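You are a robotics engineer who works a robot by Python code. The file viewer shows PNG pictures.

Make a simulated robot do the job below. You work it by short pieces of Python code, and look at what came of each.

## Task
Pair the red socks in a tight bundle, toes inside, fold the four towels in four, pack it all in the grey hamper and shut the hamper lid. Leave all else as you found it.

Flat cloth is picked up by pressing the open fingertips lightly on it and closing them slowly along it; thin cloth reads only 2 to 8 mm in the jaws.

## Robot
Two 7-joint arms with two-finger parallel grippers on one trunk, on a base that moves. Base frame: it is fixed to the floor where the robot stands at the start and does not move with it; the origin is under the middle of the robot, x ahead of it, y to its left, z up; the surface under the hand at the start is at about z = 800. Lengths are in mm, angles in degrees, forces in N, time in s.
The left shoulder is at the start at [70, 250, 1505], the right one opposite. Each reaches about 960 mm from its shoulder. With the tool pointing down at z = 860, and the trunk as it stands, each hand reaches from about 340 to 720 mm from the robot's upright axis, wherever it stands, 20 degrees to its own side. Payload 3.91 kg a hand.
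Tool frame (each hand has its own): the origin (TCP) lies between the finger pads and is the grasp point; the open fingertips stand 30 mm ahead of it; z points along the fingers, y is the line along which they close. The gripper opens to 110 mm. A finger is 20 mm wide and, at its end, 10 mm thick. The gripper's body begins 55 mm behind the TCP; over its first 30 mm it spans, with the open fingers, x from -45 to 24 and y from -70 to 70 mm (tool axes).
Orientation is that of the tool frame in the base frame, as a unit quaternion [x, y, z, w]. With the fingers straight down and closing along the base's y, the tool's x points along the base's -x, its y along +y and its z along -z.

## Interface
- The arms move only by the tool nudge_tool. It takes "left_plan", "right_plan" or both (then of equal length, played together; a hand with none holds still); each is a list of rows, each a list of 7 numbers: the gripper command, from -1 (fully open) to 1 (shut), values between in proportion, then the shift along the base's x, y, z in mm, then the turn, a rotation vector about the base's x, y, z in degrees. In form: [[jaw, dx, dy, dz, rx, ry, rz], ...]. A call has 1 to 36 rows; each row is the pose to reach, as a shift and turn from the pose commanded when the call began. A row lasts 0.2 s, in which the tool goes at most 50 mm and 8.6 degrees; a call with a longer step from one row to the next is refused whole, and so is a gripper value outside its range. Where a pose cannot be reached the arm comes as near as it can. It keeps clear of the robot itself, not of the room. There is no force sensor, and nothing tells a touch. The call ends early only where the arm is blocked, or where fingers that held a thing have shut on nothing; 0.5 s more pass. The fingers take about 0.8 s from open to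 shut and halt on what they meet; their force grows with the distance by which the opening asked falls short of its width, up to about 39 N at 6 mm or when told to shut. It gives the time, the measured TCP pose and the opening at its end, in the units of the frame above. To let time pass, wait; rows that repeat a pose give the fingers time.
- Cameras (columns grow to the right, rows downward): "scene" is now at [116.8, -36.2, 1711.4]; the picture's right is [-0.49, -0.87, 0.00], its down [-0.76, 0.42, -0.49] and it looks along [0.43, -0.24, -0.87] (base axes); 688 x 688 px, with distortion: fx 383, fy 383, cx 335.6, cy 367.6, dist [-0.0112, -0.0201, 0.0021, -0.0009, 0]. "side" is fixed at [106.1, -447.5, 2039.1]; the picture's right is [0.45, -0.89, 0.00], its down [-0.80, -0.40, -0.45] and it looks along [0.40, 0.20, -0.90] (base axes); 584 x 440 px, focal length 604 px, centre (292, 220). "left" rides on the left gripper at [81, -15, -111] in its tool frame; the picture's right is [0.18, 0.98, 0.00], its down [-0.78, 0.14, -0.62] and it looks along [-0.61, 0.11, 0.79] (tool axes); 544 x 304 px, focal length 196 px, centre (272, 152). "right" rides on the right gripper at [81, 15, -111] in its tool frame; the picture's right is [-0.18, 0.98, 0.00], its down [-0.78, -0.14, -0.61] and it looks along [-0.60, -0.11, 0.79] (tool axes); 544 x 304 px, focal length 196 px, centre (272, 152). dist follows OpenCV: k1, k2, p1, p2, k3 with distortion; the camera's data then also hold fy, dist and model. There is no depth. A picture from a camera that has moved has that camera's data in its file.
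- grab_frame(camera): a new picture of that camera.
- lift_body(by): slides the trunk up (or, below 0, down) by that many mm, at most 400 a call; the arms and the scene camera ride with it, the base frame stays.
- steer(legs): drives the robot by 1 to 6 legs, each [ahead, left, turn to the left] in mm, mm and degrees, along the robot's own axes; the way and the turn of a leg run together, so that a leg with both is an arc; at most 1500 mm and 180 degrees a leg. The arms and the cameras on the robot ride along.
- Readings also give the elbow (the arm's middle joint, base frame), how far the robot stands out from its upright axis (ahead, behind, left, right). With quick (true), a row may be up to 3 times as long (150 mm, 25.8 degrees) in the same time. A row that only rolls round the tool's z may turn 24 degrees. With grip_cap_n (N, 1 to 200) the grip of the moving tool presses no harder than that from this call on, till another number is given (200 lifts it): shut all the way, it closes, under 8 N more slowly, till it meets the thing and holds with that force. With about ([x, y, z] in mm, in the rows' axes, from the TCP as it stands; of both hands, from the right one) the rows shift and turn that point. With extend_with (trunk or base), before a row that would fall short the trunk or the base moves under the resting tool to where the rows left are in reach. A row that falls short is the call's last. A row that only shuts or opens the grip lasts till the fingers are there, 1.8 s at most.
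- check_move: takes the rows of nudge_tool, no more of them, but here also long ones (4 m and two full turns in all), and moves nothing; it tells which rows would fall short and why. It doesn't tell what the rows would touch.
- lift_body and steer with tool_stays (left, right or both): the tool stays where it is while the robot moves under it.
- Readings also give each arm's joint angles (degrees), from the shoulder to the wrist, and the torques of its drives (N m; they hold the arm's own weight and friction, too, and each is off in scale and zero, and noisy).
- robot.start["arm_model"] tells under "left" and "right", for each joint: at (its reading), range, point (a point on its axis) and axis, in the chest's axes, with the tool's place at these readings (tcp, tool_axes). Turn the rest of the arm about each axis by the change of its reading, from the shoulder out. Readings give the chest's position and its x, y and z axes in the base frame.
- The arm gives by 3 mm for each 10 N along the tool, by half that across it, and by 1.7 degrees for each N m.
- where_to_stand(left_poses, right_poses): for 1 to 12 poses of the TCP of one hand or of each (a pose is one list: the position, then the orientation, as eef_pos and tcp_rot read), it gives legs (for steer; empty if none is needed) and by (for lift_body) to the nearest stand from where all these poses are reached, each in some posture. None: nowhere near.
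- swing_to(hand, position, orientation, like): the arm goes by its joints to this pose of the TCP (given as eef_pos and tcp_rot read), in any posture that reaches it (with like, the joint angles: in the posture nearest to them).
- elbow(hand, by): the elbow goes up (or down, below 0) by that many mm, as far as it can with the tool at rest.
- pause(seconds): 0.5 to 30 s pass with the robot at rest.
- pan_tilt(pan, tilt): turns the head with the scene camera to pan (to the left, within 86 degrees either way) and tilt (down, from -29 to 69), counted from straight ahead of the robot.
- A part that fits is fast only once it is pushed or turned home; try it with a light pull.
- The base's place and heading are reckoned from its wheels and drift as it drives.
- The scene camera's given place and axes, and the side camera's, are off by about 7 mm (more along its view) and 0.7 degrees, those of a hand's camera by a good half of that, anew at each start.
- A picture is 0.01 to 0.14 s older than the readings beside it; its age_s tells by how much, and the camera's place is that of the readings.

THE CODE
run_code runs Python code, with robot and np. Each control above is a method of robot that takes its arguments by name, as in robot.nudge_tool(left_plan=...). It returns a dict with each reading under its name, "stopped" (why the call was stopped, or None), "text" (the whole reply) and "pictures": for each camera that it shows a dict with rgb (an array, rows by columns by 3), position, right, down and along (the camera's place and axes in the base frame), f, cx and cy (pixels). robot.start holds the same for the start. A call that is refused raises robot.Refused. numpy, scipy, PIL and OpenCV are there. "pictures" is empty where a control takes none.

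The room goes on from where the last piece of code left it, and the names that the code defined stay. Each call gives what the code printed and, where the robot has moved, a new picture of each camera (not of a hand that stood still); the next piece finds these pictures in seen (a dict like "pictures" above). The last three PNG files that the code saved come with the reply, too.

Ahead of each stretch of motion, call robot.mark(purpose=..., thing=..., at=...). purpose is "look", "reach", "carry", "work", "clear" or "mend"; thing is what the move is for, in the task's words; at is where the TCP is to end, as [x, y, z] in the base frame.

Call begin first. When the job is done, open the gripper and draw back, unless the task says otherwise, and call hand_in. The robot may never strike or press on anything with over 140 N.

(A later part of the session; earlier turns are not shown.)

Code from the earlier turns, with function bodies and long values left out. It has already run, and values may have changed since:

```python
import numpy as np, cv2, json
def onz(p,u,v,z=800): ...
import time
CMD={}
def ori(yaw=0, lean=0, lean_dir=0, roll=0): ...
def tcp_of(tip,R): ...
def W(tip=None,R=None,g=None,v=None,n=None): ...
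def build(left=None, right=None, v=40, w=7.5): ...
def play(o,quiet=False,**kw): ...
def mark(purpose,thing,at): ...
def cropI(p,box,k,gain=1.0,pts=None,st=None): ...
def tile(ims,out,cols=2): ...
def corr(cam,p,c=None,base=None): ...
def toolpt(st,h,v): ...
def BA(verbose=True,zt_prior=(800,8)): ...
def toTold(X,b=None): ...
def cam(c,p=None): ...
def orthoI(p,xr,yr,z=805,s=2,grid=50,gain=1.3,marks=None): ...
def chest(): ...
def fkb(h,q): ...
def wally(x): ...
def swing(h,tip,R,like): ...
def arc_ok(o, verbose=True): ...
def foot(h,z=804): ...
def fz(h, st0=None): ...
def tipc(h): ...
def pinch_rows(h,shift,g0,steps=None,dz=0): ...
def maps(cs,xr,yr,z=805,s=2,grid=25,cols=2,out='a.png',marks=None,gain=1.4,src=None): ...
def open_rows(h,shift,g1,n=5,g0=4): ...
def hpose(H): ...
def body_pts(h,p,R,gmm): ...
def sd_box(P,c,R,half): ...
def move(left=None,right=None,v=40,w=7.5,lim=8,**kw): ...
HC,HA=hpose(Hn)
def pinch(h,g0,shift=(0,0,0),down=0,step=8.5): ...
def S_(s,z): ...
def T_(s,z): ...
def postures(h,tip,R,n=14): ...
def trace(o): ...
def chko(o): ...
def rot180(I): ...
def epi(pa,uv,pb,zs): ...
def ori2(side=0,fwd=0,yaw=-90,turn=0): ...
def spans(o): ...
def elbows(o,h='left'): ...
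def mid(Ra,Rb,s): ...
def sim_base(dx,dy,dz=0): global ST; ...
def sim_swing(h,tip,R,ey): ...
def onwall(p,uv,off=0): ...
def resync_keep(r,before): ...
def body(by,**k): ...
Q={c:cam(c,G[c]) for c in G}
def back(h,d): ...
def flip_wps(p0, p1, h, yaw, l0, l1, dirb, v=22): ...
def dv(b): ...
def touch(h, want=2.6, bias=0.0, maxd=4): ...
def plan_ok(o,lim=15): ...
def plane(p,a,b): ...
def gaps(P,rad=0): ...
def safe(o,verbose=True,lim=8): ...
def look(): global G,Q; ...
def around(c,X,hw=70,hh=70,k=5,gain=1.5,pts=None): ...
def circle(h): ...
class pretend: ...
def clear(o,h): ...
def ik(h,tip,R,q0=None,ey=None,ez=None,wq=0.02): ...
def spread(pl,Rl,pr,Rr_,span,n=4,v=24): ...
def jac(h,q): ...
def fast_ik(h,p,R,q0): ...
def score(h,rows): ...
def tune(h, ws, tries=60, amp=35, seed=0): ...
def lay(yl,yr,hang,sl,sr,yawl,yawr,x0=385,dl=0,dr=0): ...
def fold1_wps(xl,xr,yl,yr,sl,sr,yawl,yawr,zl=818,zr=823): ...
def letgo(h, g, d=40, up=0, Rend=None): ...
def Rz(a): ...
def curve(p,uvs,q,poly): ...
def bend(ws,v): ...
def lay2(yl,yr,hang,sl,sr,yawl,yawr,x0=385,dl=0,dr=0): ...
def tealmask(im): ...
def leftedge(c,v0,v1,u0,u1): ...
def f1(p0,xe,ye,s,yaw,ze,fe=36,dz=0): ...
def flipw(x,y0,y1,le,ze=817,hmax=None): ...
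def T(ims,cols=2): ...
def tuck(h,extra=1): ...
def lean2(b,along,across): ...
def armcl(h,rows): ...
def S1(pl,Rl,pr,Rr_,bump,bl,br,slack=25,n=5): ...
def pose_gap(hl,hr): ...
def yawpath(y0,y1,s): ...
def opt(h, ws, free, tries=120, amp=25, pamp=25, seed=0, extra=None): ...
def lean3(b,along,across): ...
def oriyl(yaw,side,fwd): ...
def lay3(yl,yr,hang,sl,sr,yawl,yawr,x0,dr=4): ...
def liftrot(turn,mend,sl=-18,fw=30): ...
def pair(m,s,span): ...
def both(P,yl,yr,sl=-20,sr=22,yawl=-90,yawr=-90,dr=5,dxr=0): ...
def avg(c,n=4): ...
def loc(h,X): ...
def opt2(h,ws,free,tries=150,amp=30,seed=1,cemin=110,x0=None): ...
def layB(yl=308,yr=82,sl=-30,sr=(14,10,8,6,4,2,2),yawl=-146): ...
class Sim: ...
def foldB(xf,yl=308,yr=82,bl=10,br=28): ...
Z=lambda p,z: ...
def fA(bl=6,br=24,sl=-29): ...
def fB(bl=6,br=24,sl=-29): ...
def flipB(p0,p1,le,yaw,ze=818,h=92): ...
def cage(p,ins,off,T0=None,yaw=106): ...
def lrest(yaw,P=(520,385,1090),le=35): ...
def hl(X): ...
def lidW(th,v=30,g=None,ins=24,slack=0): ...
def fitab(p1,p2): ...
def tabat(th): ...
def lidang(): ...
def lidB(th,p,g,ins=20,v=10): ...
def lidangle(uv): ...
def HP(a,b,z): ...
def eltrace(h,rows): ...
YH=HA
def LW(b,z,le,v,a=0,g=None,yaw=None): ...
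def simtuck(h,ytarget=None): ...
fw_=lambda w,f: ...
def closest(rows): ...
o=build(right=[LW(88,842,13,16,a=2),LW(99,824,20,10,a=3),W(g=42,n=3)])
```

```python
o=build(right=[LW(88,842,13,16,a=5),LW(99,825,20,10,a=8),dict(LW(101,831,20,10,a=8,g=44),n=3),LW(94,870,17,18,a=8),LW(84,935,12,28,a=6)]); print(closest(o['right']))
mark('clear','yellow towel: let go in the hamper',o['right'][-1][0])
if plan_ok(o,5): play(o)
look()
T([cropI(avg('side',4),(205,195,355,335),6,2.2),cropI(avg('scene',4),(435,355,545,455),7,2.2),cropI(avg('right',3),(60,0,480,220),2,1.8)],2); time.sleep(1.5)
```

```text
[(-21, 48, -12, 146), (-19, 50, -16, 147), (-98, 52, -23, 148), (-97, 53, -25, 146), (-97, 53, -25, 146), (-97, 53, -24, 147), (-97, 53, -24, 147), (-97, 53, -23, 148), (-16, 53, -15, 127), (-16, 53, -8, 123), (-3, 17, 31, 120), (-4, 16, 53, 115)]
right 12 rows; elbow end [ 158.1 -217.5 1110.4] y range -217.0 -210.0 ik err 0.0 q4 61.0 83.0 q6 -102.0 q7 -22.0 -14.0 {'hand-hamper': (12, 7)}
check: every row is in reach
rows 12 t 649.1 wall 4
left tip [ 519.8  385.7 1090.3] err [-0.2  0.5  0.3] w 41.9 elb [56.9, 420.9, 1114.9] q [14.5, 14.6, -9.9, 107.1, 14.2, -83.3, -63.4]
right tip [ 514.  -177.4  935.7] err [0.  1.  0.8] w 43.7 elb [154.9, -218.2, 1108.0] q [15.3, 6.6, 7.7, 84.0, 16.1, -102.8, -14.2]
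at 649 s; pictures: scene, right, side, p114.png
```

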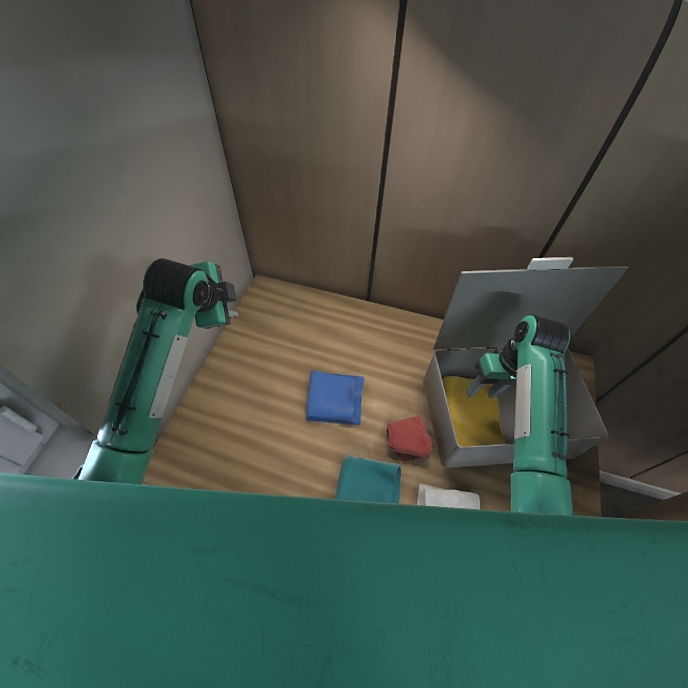

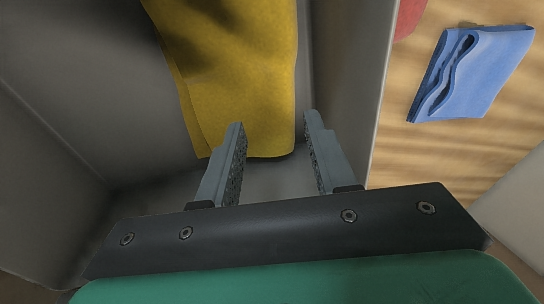

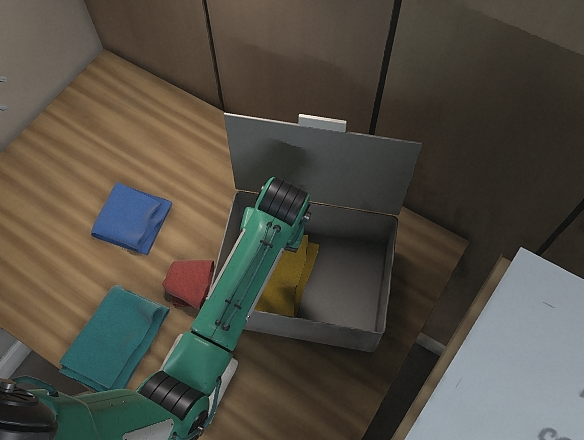

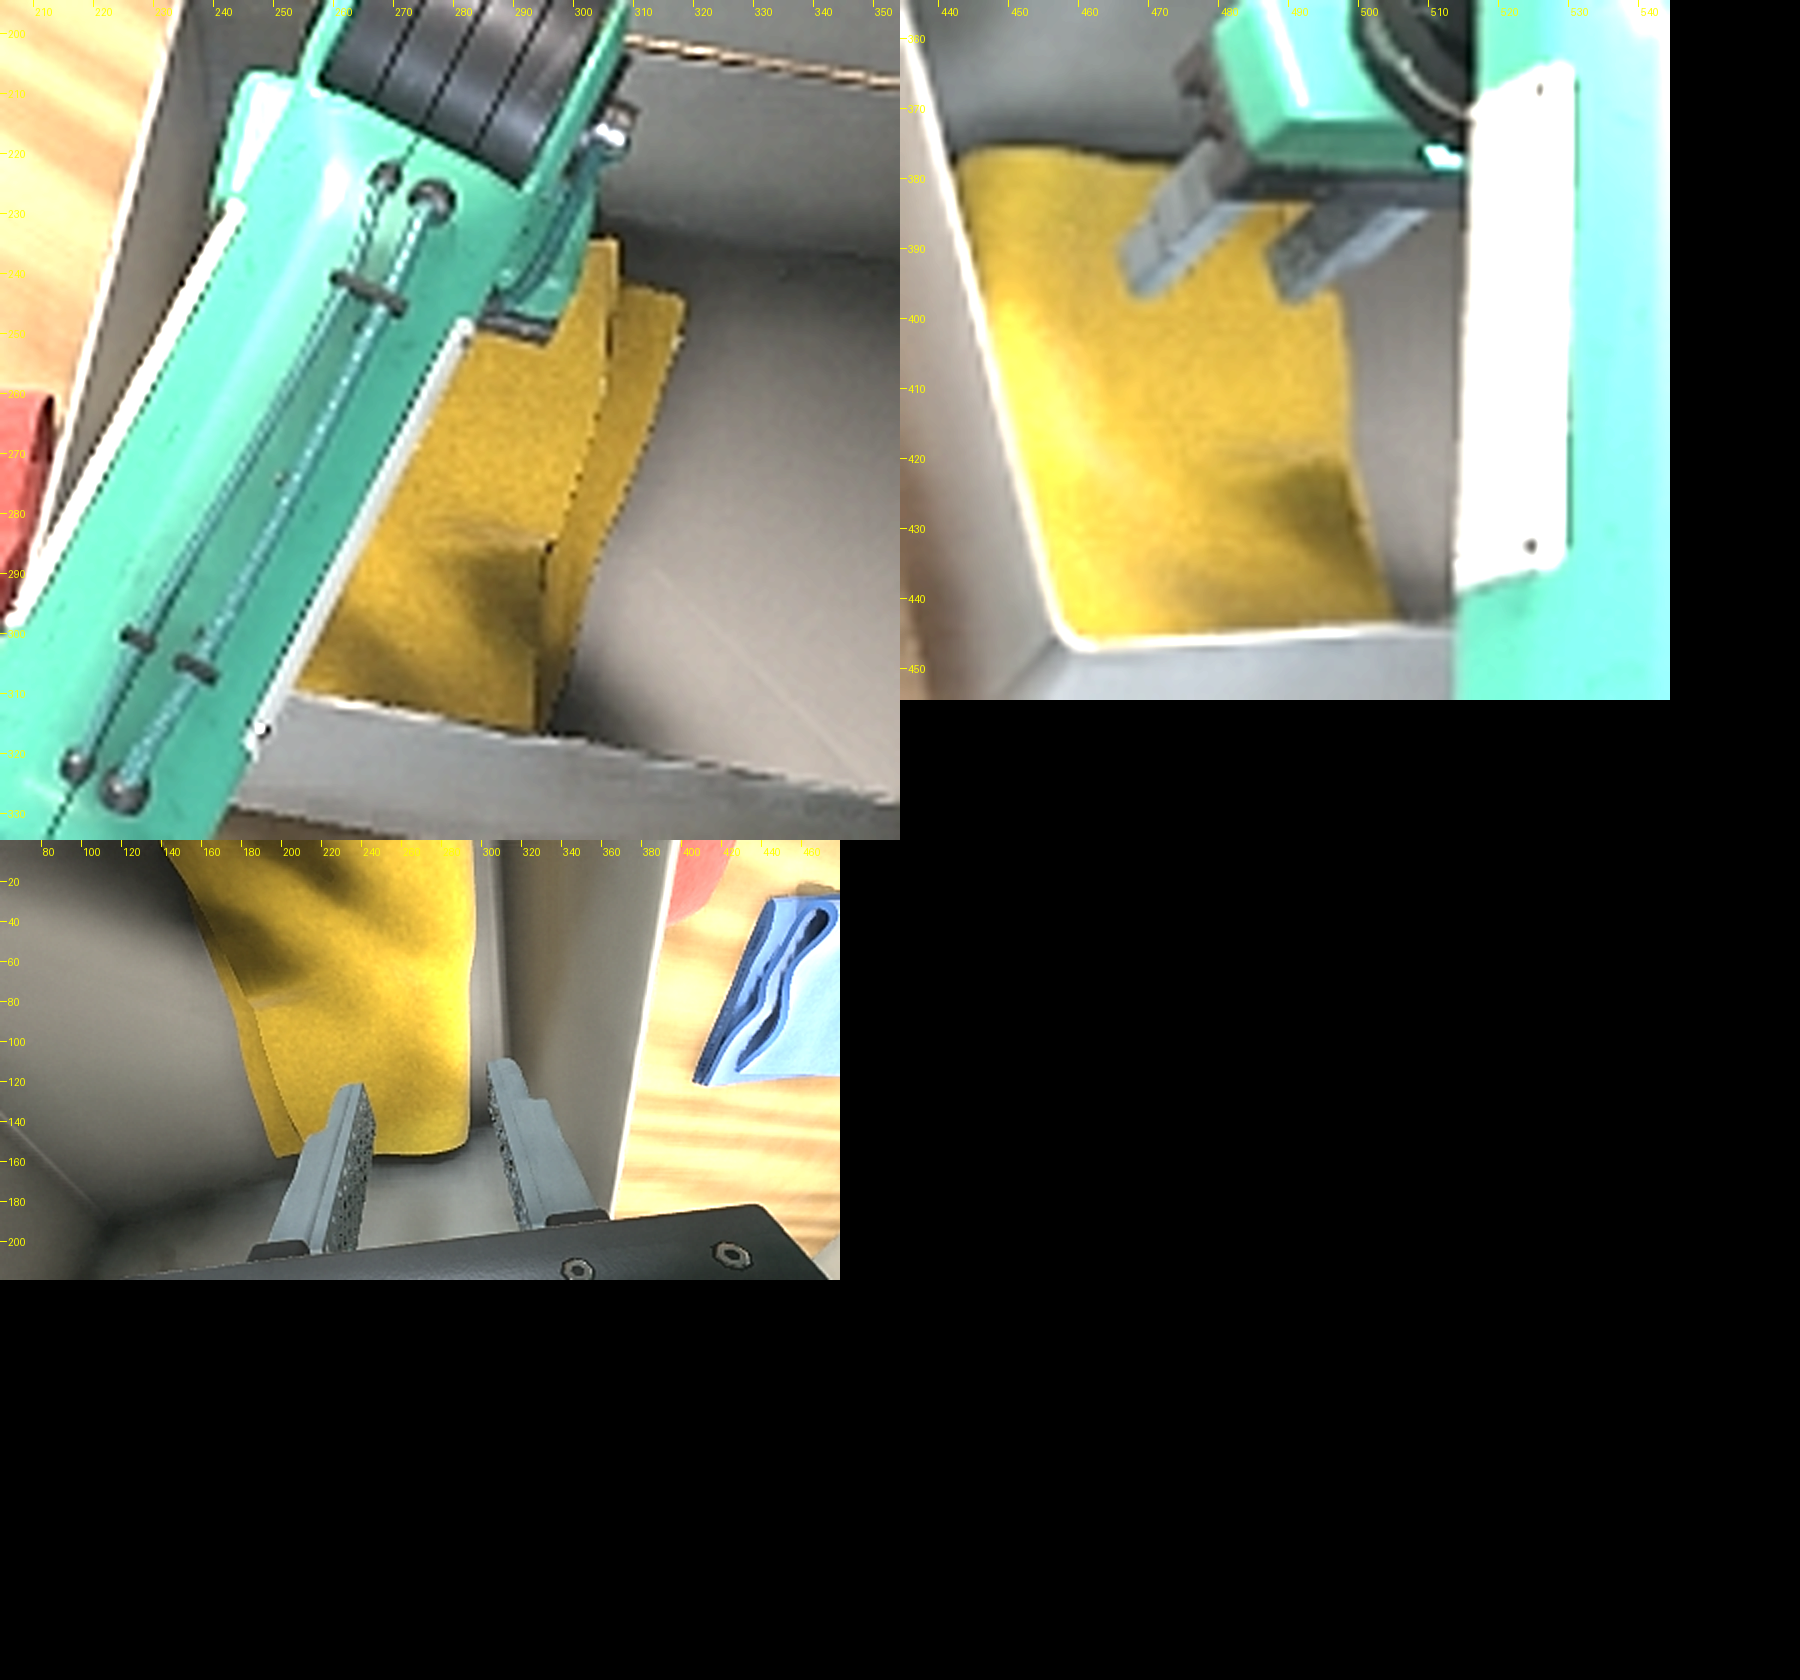

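```python
PT=np.array([247,79,0.]); RT=ori(180,12,-90); GT=64
w1=W(HP(-40,85,1000),ori(30,6,HA+150),g=GT,v=30)
ws=[w1,W([400,-90,1010],ori(70,6,60),v=40),W([320,-10,975],ori(115,4,0),v=40),W([265,55,915],ori(155,8,-80),v=40),W(Z(PT,856),RT,v=20)]
ws2=opt('right',ws,[1,2,3],tries=120,amp=18,pamp=25)
o=build(right=ws2); print(eltrace('right',o['right'])[::2]); print(plan_ok(o,12))
```

```text
[[-4.  3. -6. -3.  0. -7.]
 [ 3. -0. -4. -8. -9.  0.]] ({'cl': 53, 'ce': 65, 'err': np.float64(0.8), 'jm': np.float64(12.2), 'q6': 93, 'tot': 380, 'sw': 48, 'el': array([ 228., -238., 1145.]), 'q': array([ 29.,  14., -86.,  92.,  30., -93., -91.])}, 22)
[[154, -266, 1116], [163, -370, 1159], [147, -377, 1157], [141, -372, 1152], [150, -365, 1151], [161, -354, 1150], [173, -339, 1148], [188, -317, 1146], [203, -291, 1144], [215, -266, 1144], [223, -251, 1145], [228, -238, 1146]]
right 23 rows; elbow end [ 228.1 -237.8 1145.3] y range -377.0 -238.0 ik err 0.0 q4 89.0 116.0 q6 -107.0 q7 -91.0 -1.0 {}
check: every row is in reach
True
at 649 s; pictures: scene, side
```

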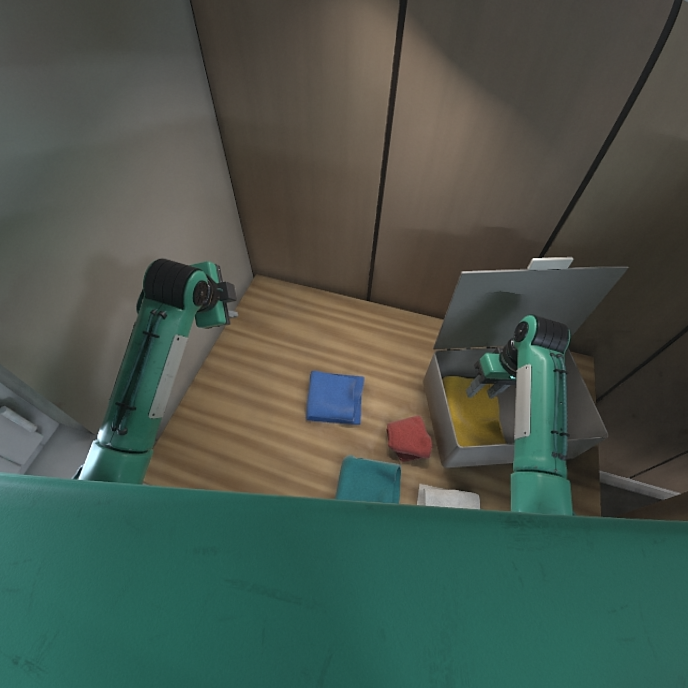

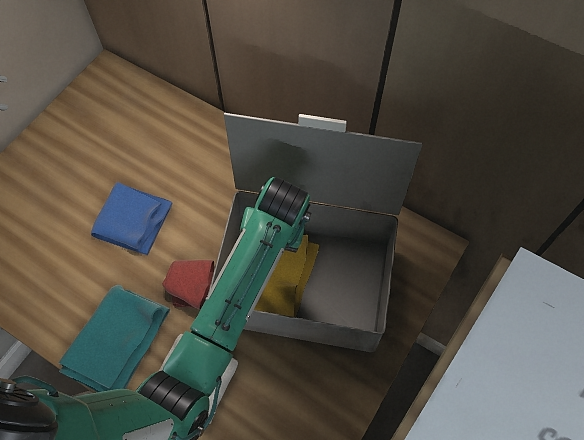

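```python
ws=[W(HP(-5,70,975),ori(55,14,30),g=GT,v=30),W(HP(-30,62,1005),ori(96,18,10),v=30)]
wsb=[W([425,-100,1015],ori(118,20,25),v=40),W([335,-10,975],ori(140,14,10),v=40),W([270,55,915],ori(164,10,-50),v=40),W(Z(PT,856),RT,v=20)]
with Sim() as s:
    o=build(right=ws); print(eltrace('right',o['right'])[::2]); print(safe(o,lim=12)); s.run(o)
    p,R=CMD['right']; print('cam',hl(p+R.apply([81,15,-111])))
    o=build(right=wsb); print(eltrace('right',o['right'])[::2]); print(safe(o,lim=12)); s.run(o)
```

```text
[[151, -227, 1108], [134, -249, 1106], [116, -274, 1107], [104, -302, 1112], [100, -331, 1121], [93, -360, 1132]]
right 12 rows; elbow end [  89.6 -375.  1139.6] y range -375.0 -227.0 ik err 0.0 q4 86.0 109.0 q6 -101.0 q7 -70.0 -19.0 {'hand-hamper': (44, 0)}
True
   right 12 {'cl': 45, 'ce': 62, 'err': np.float64(1.2), 'jm': np.float64(4.8), 'q6': 87, 'tot': 160, 'sw': 37, 'el': array([  90., -375., 1140.]), 'q': array([  3.,  30., -10., 109.,  26., -87., -70.])}
cam [-101.1  -10.7 1132.7]
[[88, -370, 1137], [82, -363, 1132], [84, -343, 1123], [87, -318, 1114], [100, -284, 1105], [113, -255, 1102], [122, -235, 1101]]
right 14 rows; elbow end [ 127.5 -224.7 1101.1] y range -370.0 -225.0 ik err 0.0 q4 92.0 120.0 q6 -102.0 q7 -108.0 -72.0 {}
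True
   right 14 {'cl': 58, 'ce': 66, 'err': np.float64(0.8), 'jm': np.float64(6.2), 'q6': 88, 'tot': 206, 'sw': 24, 'el': array([ 128., -225., 1101.]), 'q': array([  13.,   10.,  -65.,   92.,   12., -100., -108.])}
at 649 s; pictures: none, as the robot has not moved
```

```python
ws=[W(HP(0,72,972),ori(52,14,30),g=GT,v=30),W(HP(-18,62,1003),ori(90,16,10),v=30)]
o=build(right=ws); print(eltrace('right',o['right'])[-1])
mark('reach','teal towel: its folded edge, to pack it',tcp_of(Z(PT,810),RT))
if plan_ok(o,12): play(o)
look()
T([cropI(avg('right',4),(100,0,460,200),4,2.0)],1); time.sleep(1.5)
```

```text
[105, -359, 1134]
right 11 rows; elbow end [ 104.6 -359.2 1134.5] y range -359.0 -227.0 ik err 0.0 q4 86.0 106.0 q6 -101.0 q7 -66.0 -19.0 {'hand-hamper': (43, 0)}
check: every row is in reach
rows 11 t 651.7 wall 1
left tip [ 520.1  385.2 1090.1] err [0.1 0.  0.1] w 41.9 elb [57.0, 420.1, 1115.9] q [14.5, 14.5, -10.0, 106.9, 14.2, -83.2, -63.4]
right tip [ 497.2 -206.1 1003.9] err [0.4 0.1 0.9] w 64.5 elb [103.0, -360.1, 1133.0] q [5.3, 27.5, -9.8, 107.0, 24.9, -90.2, -66.1]
at 652 s; pictures: scene, right, side, p115.png
```

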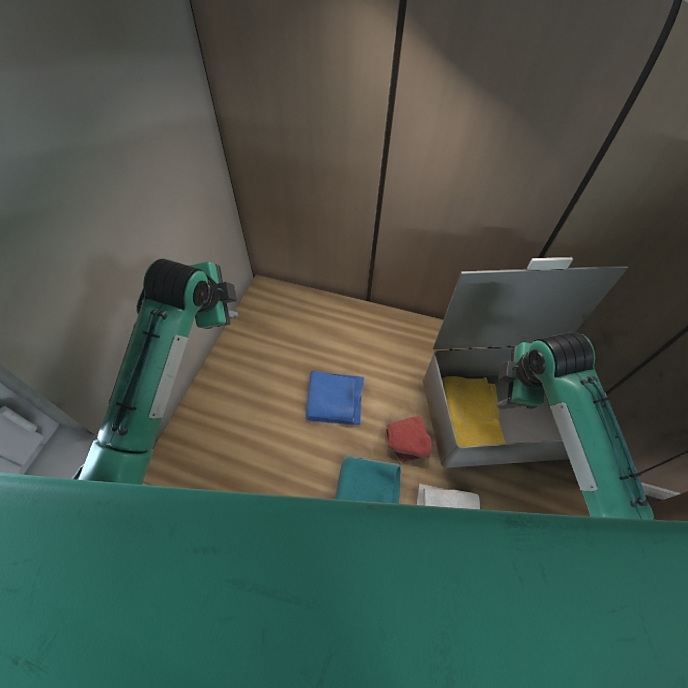

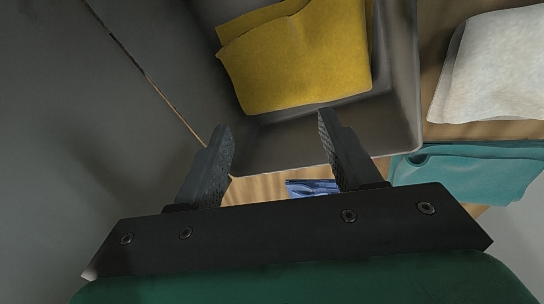

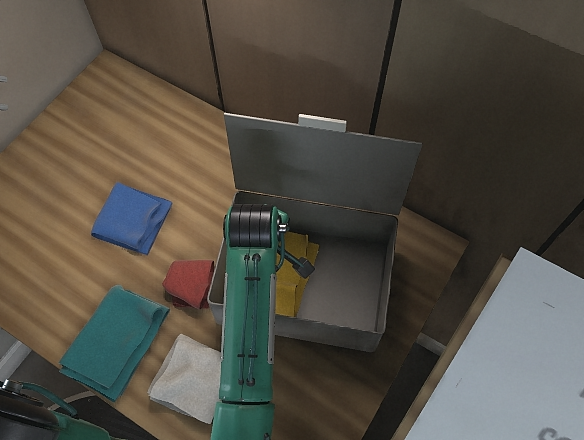

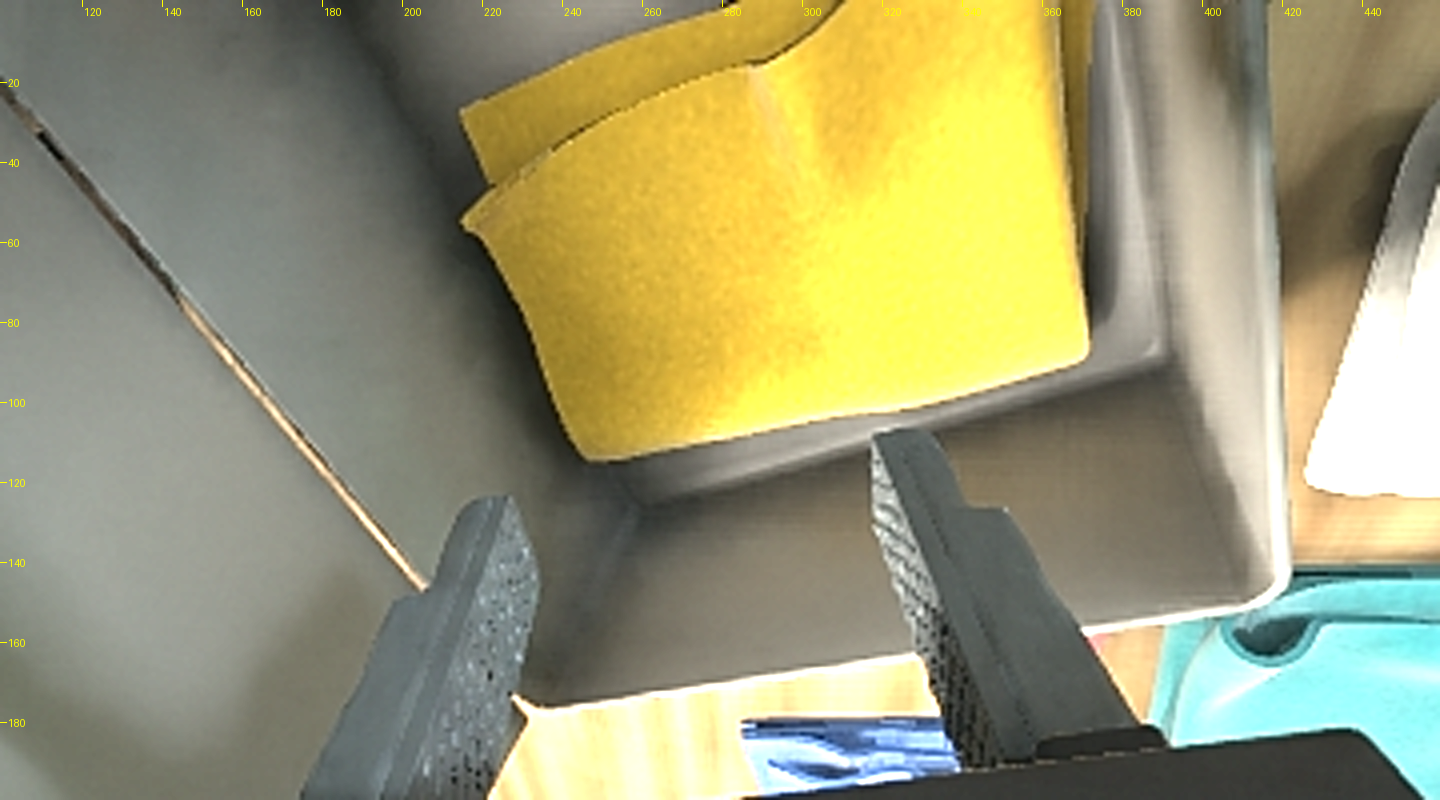

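```python
wsb=[W([430,-100,1018],ori(116,20,25),v=40),W([335,-10,975],ori(140,14,10),v=40),W([270,55,915],ori(164,10,-50),v=40),W(Z(PT,856),RT,v=20)]
o=build(right=wsb); print(eltrace('right',o['right'])[::2])
if plan_ok(o,12): play(o)
look()
T([orthoI(Q['right'],(120,380),(-70,150),815,3,20,1.3),cropI(avg('side',4),(205,195,355,335),6,2.2)],2); time.sleep(1.5)
```

```text
[[99, -357, 1133], [88, -358, 1131], [86, -348, 1126], [84, -329, 1117], [95, -299, 1109], [109, -266, 1103], [118, -244, 1102], [128, -226, 1102]]
right 15 rows; elbow end [ 128.2 -224.9 1101.9] y range -358.0 -225.0 ik err 0.0 q4 92.0 120.0 q6 -102.0 q7 -108.0 -69.0 {}
check: every row is in reach
rows 15 t 655.3 wall 1
left tip [ 519.7  386.1 1090.2] err [-0.3  1.   0.2] w 41.9 elb [57.0, 420.1, 1115.9] q [14.5, 14.5, -10.0, 106.9, 14.2, -83.2, -63.4]
right tip [247.   79.7 857.3] err [0.1 0.8 1.3] w 64.5 elb [132.0, -226.0, 1102.1] q [13.4, 10.4, -66.1, 92.3, 12.9, -100.1, -107.5]
at 655 s; pictures: scene, right, side, p116.png
```

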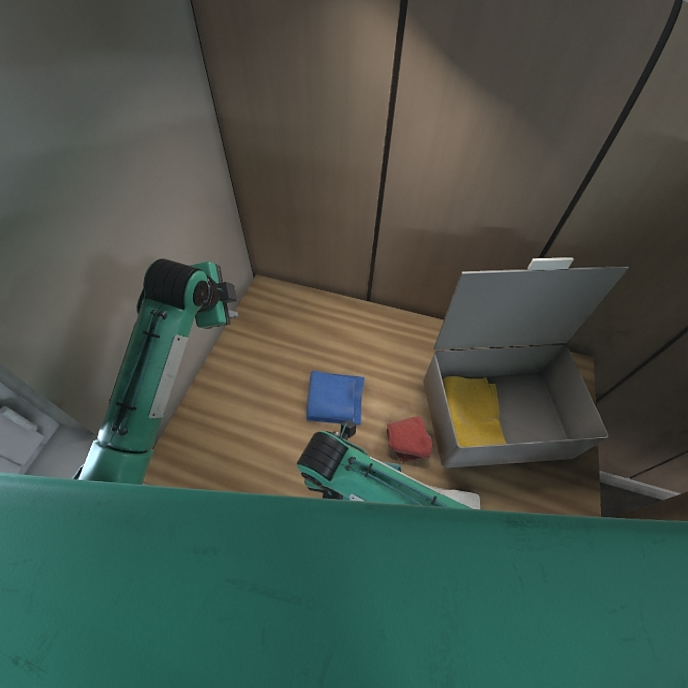

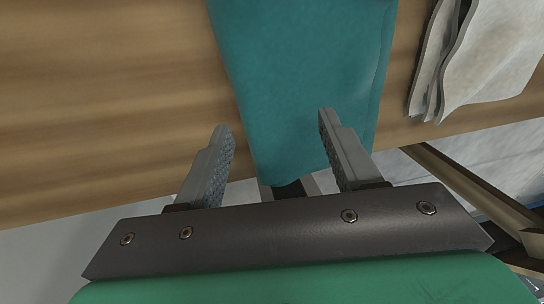

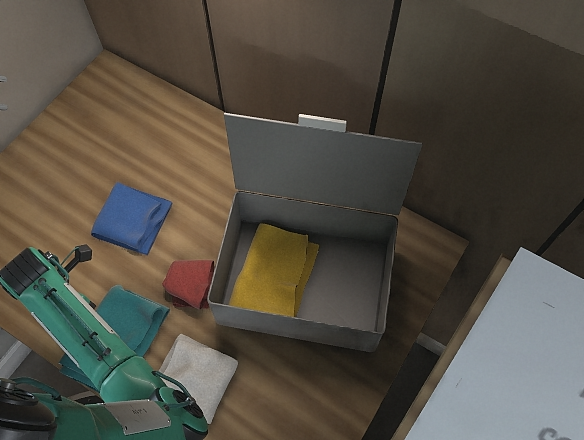

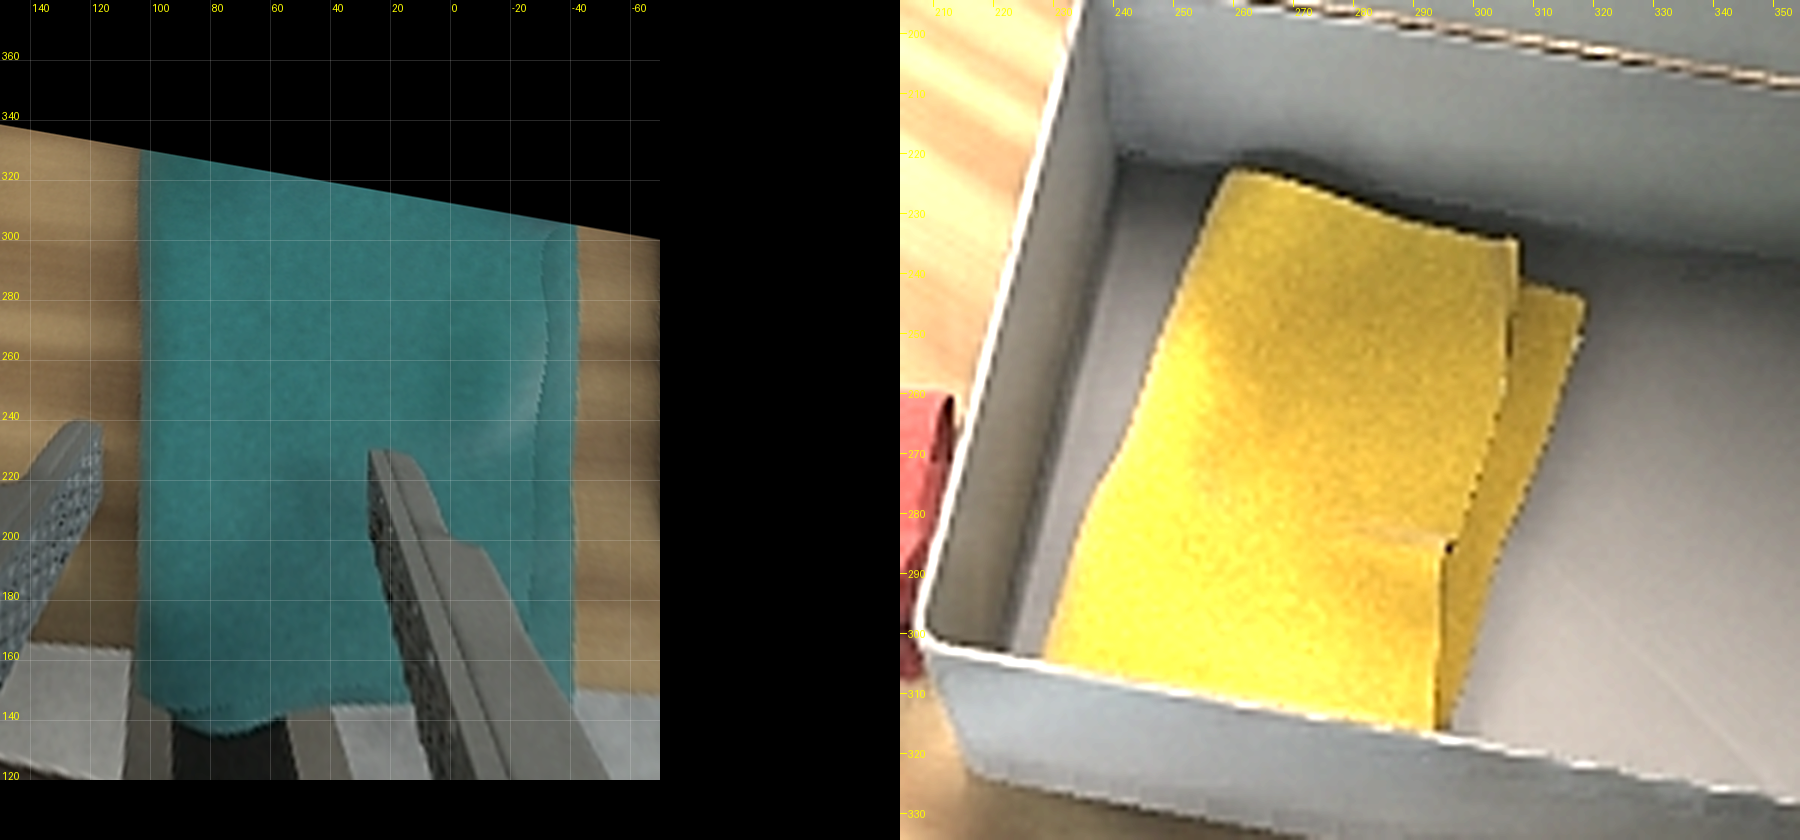

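```python
print('yellow corners',hl(onz(Q['side'],307,234.5,822)),hl(onz(Q['side'],318.5,244,807)),'edge',hl(onz(Q['side'],296,315,807)),'closed',hl(onz(Q['side'],259,223,830)),hl(onz(Q['side'],229,303,830)))
PT=np.array([247,80,0.])
o=build(right=[W(Z(PT,825),v=18),W(Z(PT,809),v=8)]); play(o,quiet=True)
d,e_=touch('right',bias=0.5); print(d,e_)
rows=pinch('right',GT,22*dv(-90)+[0,0,-3.5],max(d,0),step=7)
p,R,g=rows[-1]; rows+=[(p+[0,-2,12],R,1.0),(p+[0,-6,28],R,1.0),(p+[0,-12,48],R,1.0)]
mark('carry','teal towel: into the hamper',tcp_of(HP(0,-99,825),ori(YH,20,HA-90)))
play({'right':rows}); look()
T([cropI(avg('right',3),(120,0,440,220),3,1.5),cropI(avg('side',3),(50,270,190,410),5,1.3)],2); time.sleep(1)
```

```text
yellow corners [106.5  12.6 822. ] [ 95.3 -15.5 807. ] edge [-73.8   3.8 807. ] closed [111.  121.2 830. ] [-81.2 143.8 830. ]
1.3444280220141764 1.2555719779858237
rows 13 t 659.7 wall 6
left tip [ 520.1  386.2 1090.2] err [0.1 1.  0.2] w 41.9 elb [58.0, 420.2, 1115.0] q [14.6, 14.5, -10.0, 107.0, 14.2, -83.3, -63.4]
right tip [247.3  46.5 853.2] err [0.4 0.4 1.1] w 15.5 elb [125.1, -259.1, 1105.0] q [11.9, 14.8, -65.0, 95.8, 13.5, -98.7, -108.3]
at 660 s; pictures: scene, right, side, p117.png
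```

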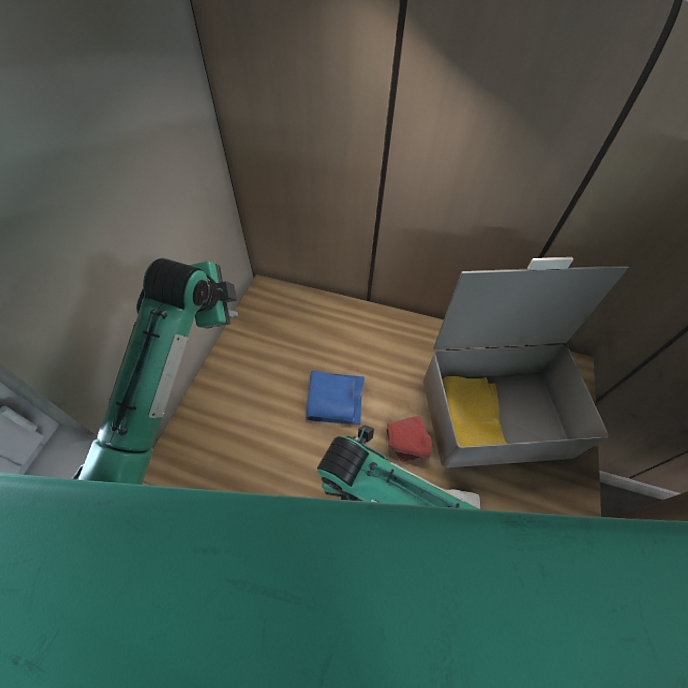

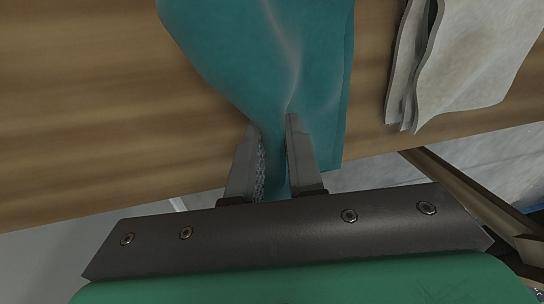

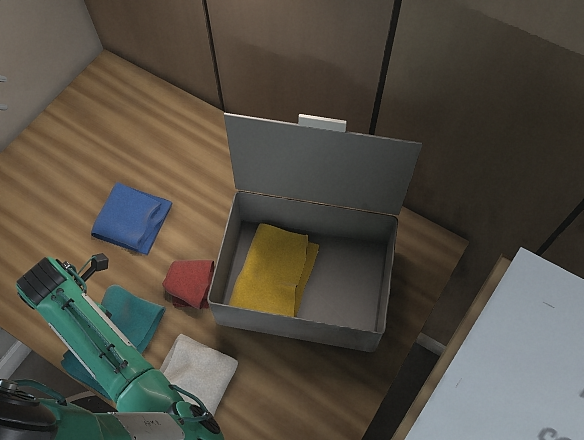

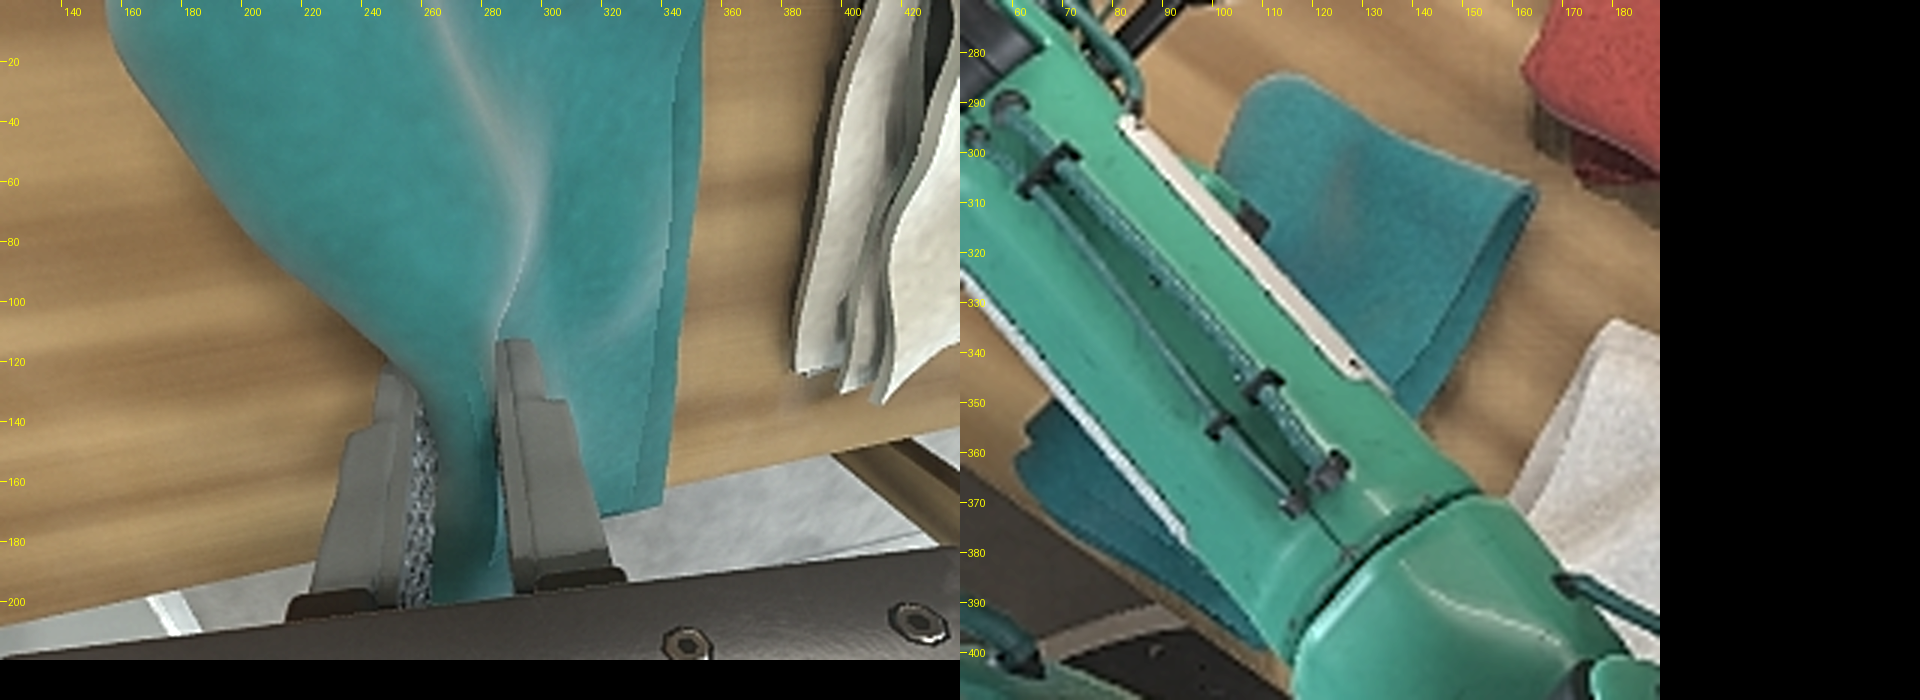

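```python
ws=[W([256,38,905],ori(176,9,-70),v=26),W([295,28,990],ori(150,14,5),v=34),W([370,-5,1062],ori(105,22,15),v=38),W([445,-90,1092],ori(60,24,5),v=38),W(HP(-5,75,1072),ori(24,20,-5),v=34),fw_(LW(62,1010,-8,28),8),fw_(LW(58,972,4,20),2)]
o=build(right=ws); print(eltrace('right',o['right'])[::2]); print(armcl('right',o['right']))
ws2=opt('right',ws,[1,2,3,4],tries=120,amp=12,pamp=15)
o=build(right=ws2); print(eltrace('right',o['right'])[::2]); print(plan_ok(o,12))
```

```text
[[124, -269, 1108], [116, -287, 1110], [102, -298, 1110], [89, -301, 1108], [79, -291, 1104], [70, -278, 1099], [62, -262, 1095], [61, -243, 1092], [63, -226, 1090], [68, -210, 1089], [86, -200, 1091], [104, -190, 1094], [121, -179, 1098], [140, -176, 1103]]
{'cl': 88, 'ce': 135, 'err': np.float64(1.1), 'jm': np.float64(5.8), 'q6': 100, 'tot': 335, 'sw': 3, 'el': array([ 154., -179., 1107.]), 'q': array([  16.,    1.,   14.,   90.,    2., -106.,  -22.])}
[[0. 0. 0. 0. 0. 0.]
 [0. 0. 0. 0. 0. 0.]] ({'cl': 88, 'ce': 135, 'err': np.float64(1.1), 'jm': np.float64(5.9), 'q6': 100, 'tot': 335, 'sw': 3, 'el': array([ 154., -179., 1107.]), 'q': array([  16.,    1.,   14.,   90.,    2., -106.,  -22.])}, 26)
[[124, -269, 1108], [116, -287, 1110], [102, -298, 1110], [89, -301, 1108], [79, -291, 1104], [70, -278, 1099], [62, -262, 1095], [61, -243, 1092], [63, -226, 1090], [68, -210, 1089], [86, -200, 1091], [104, -190, 1094], [121, -179, 1098], [140, -176, 1103]]
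right 28 rows; elbow end [ 153.8 -179.4 1107.4] y range -301.0 -175.0 ik err 0.0 q4 90.0 127.0 q6 -106.0 q7 -107.0 -18.0 {}
check: every row is in reach
True
at 660 s; pictures: scene, side
```

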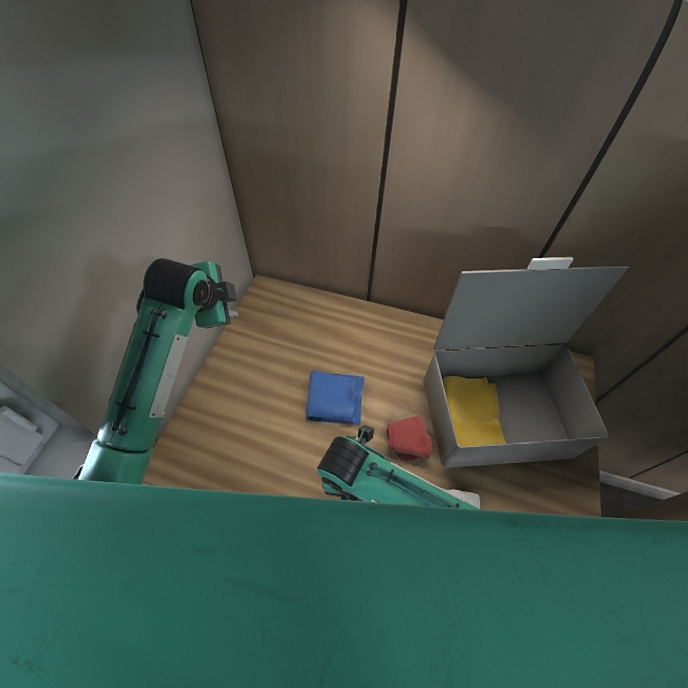

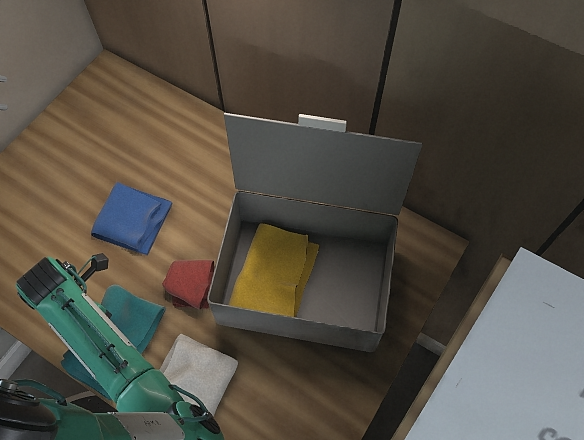

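```python
ws=[W([256,38,905],ori(176,9,-70),v=26),W([295,28,990],ori(150,14,5),v=34),W([370,-5,1064],ori(105,22,15),v=38),W([440,-92,1096],ori(60,24,5),v=38),W(HP(-16,75,1078),ori(24,19,-5),v=34),fw_(LW(62,1020,-8,28,a=-6),9),fw_(LW(60,985,-2,20,a=-2),3)]
o=build(right=ws)
if plan_ok(o,12): play(o)
look()
T([cropI(avg('side',4),(215,185,355,325),6,2.2),cropI(avg('scene',4),(445,345,555,455),7,2.2),cropI(avg('right',3),(60,0,480,220),2,1.8)],2); time.sleep(1.5)
```

```text
right 27 rows; elbow end [ 143.9 -172.9 1104.3] y range -302.0 -173.0 ik err 0.0 q4 94.0 127.0 q6 -105.0 q7 -107.0 -20.0 {}
check: every row is in reach
rows 27 t 665.4 wall 11
left tip [ 520.7  385.6 1090. ] err [0.7 0.4 0. ] w 41.9 elb [57.2, 420.0, 1115.1] q [14.5, 14.6, -10.0, 107.1, 14.2, -83.3, -63.4]
right tip [ 513.7 -203.8  985.2] err [1.  0.1 0.2] w 13.0 elb [141.0, -180.0, 1103.1] q [14.0, 0.7, 10.6, 95.5, -3.3, -105.7, -19.7]
at 666 s; pictures: scene, right, side, p118.png
```

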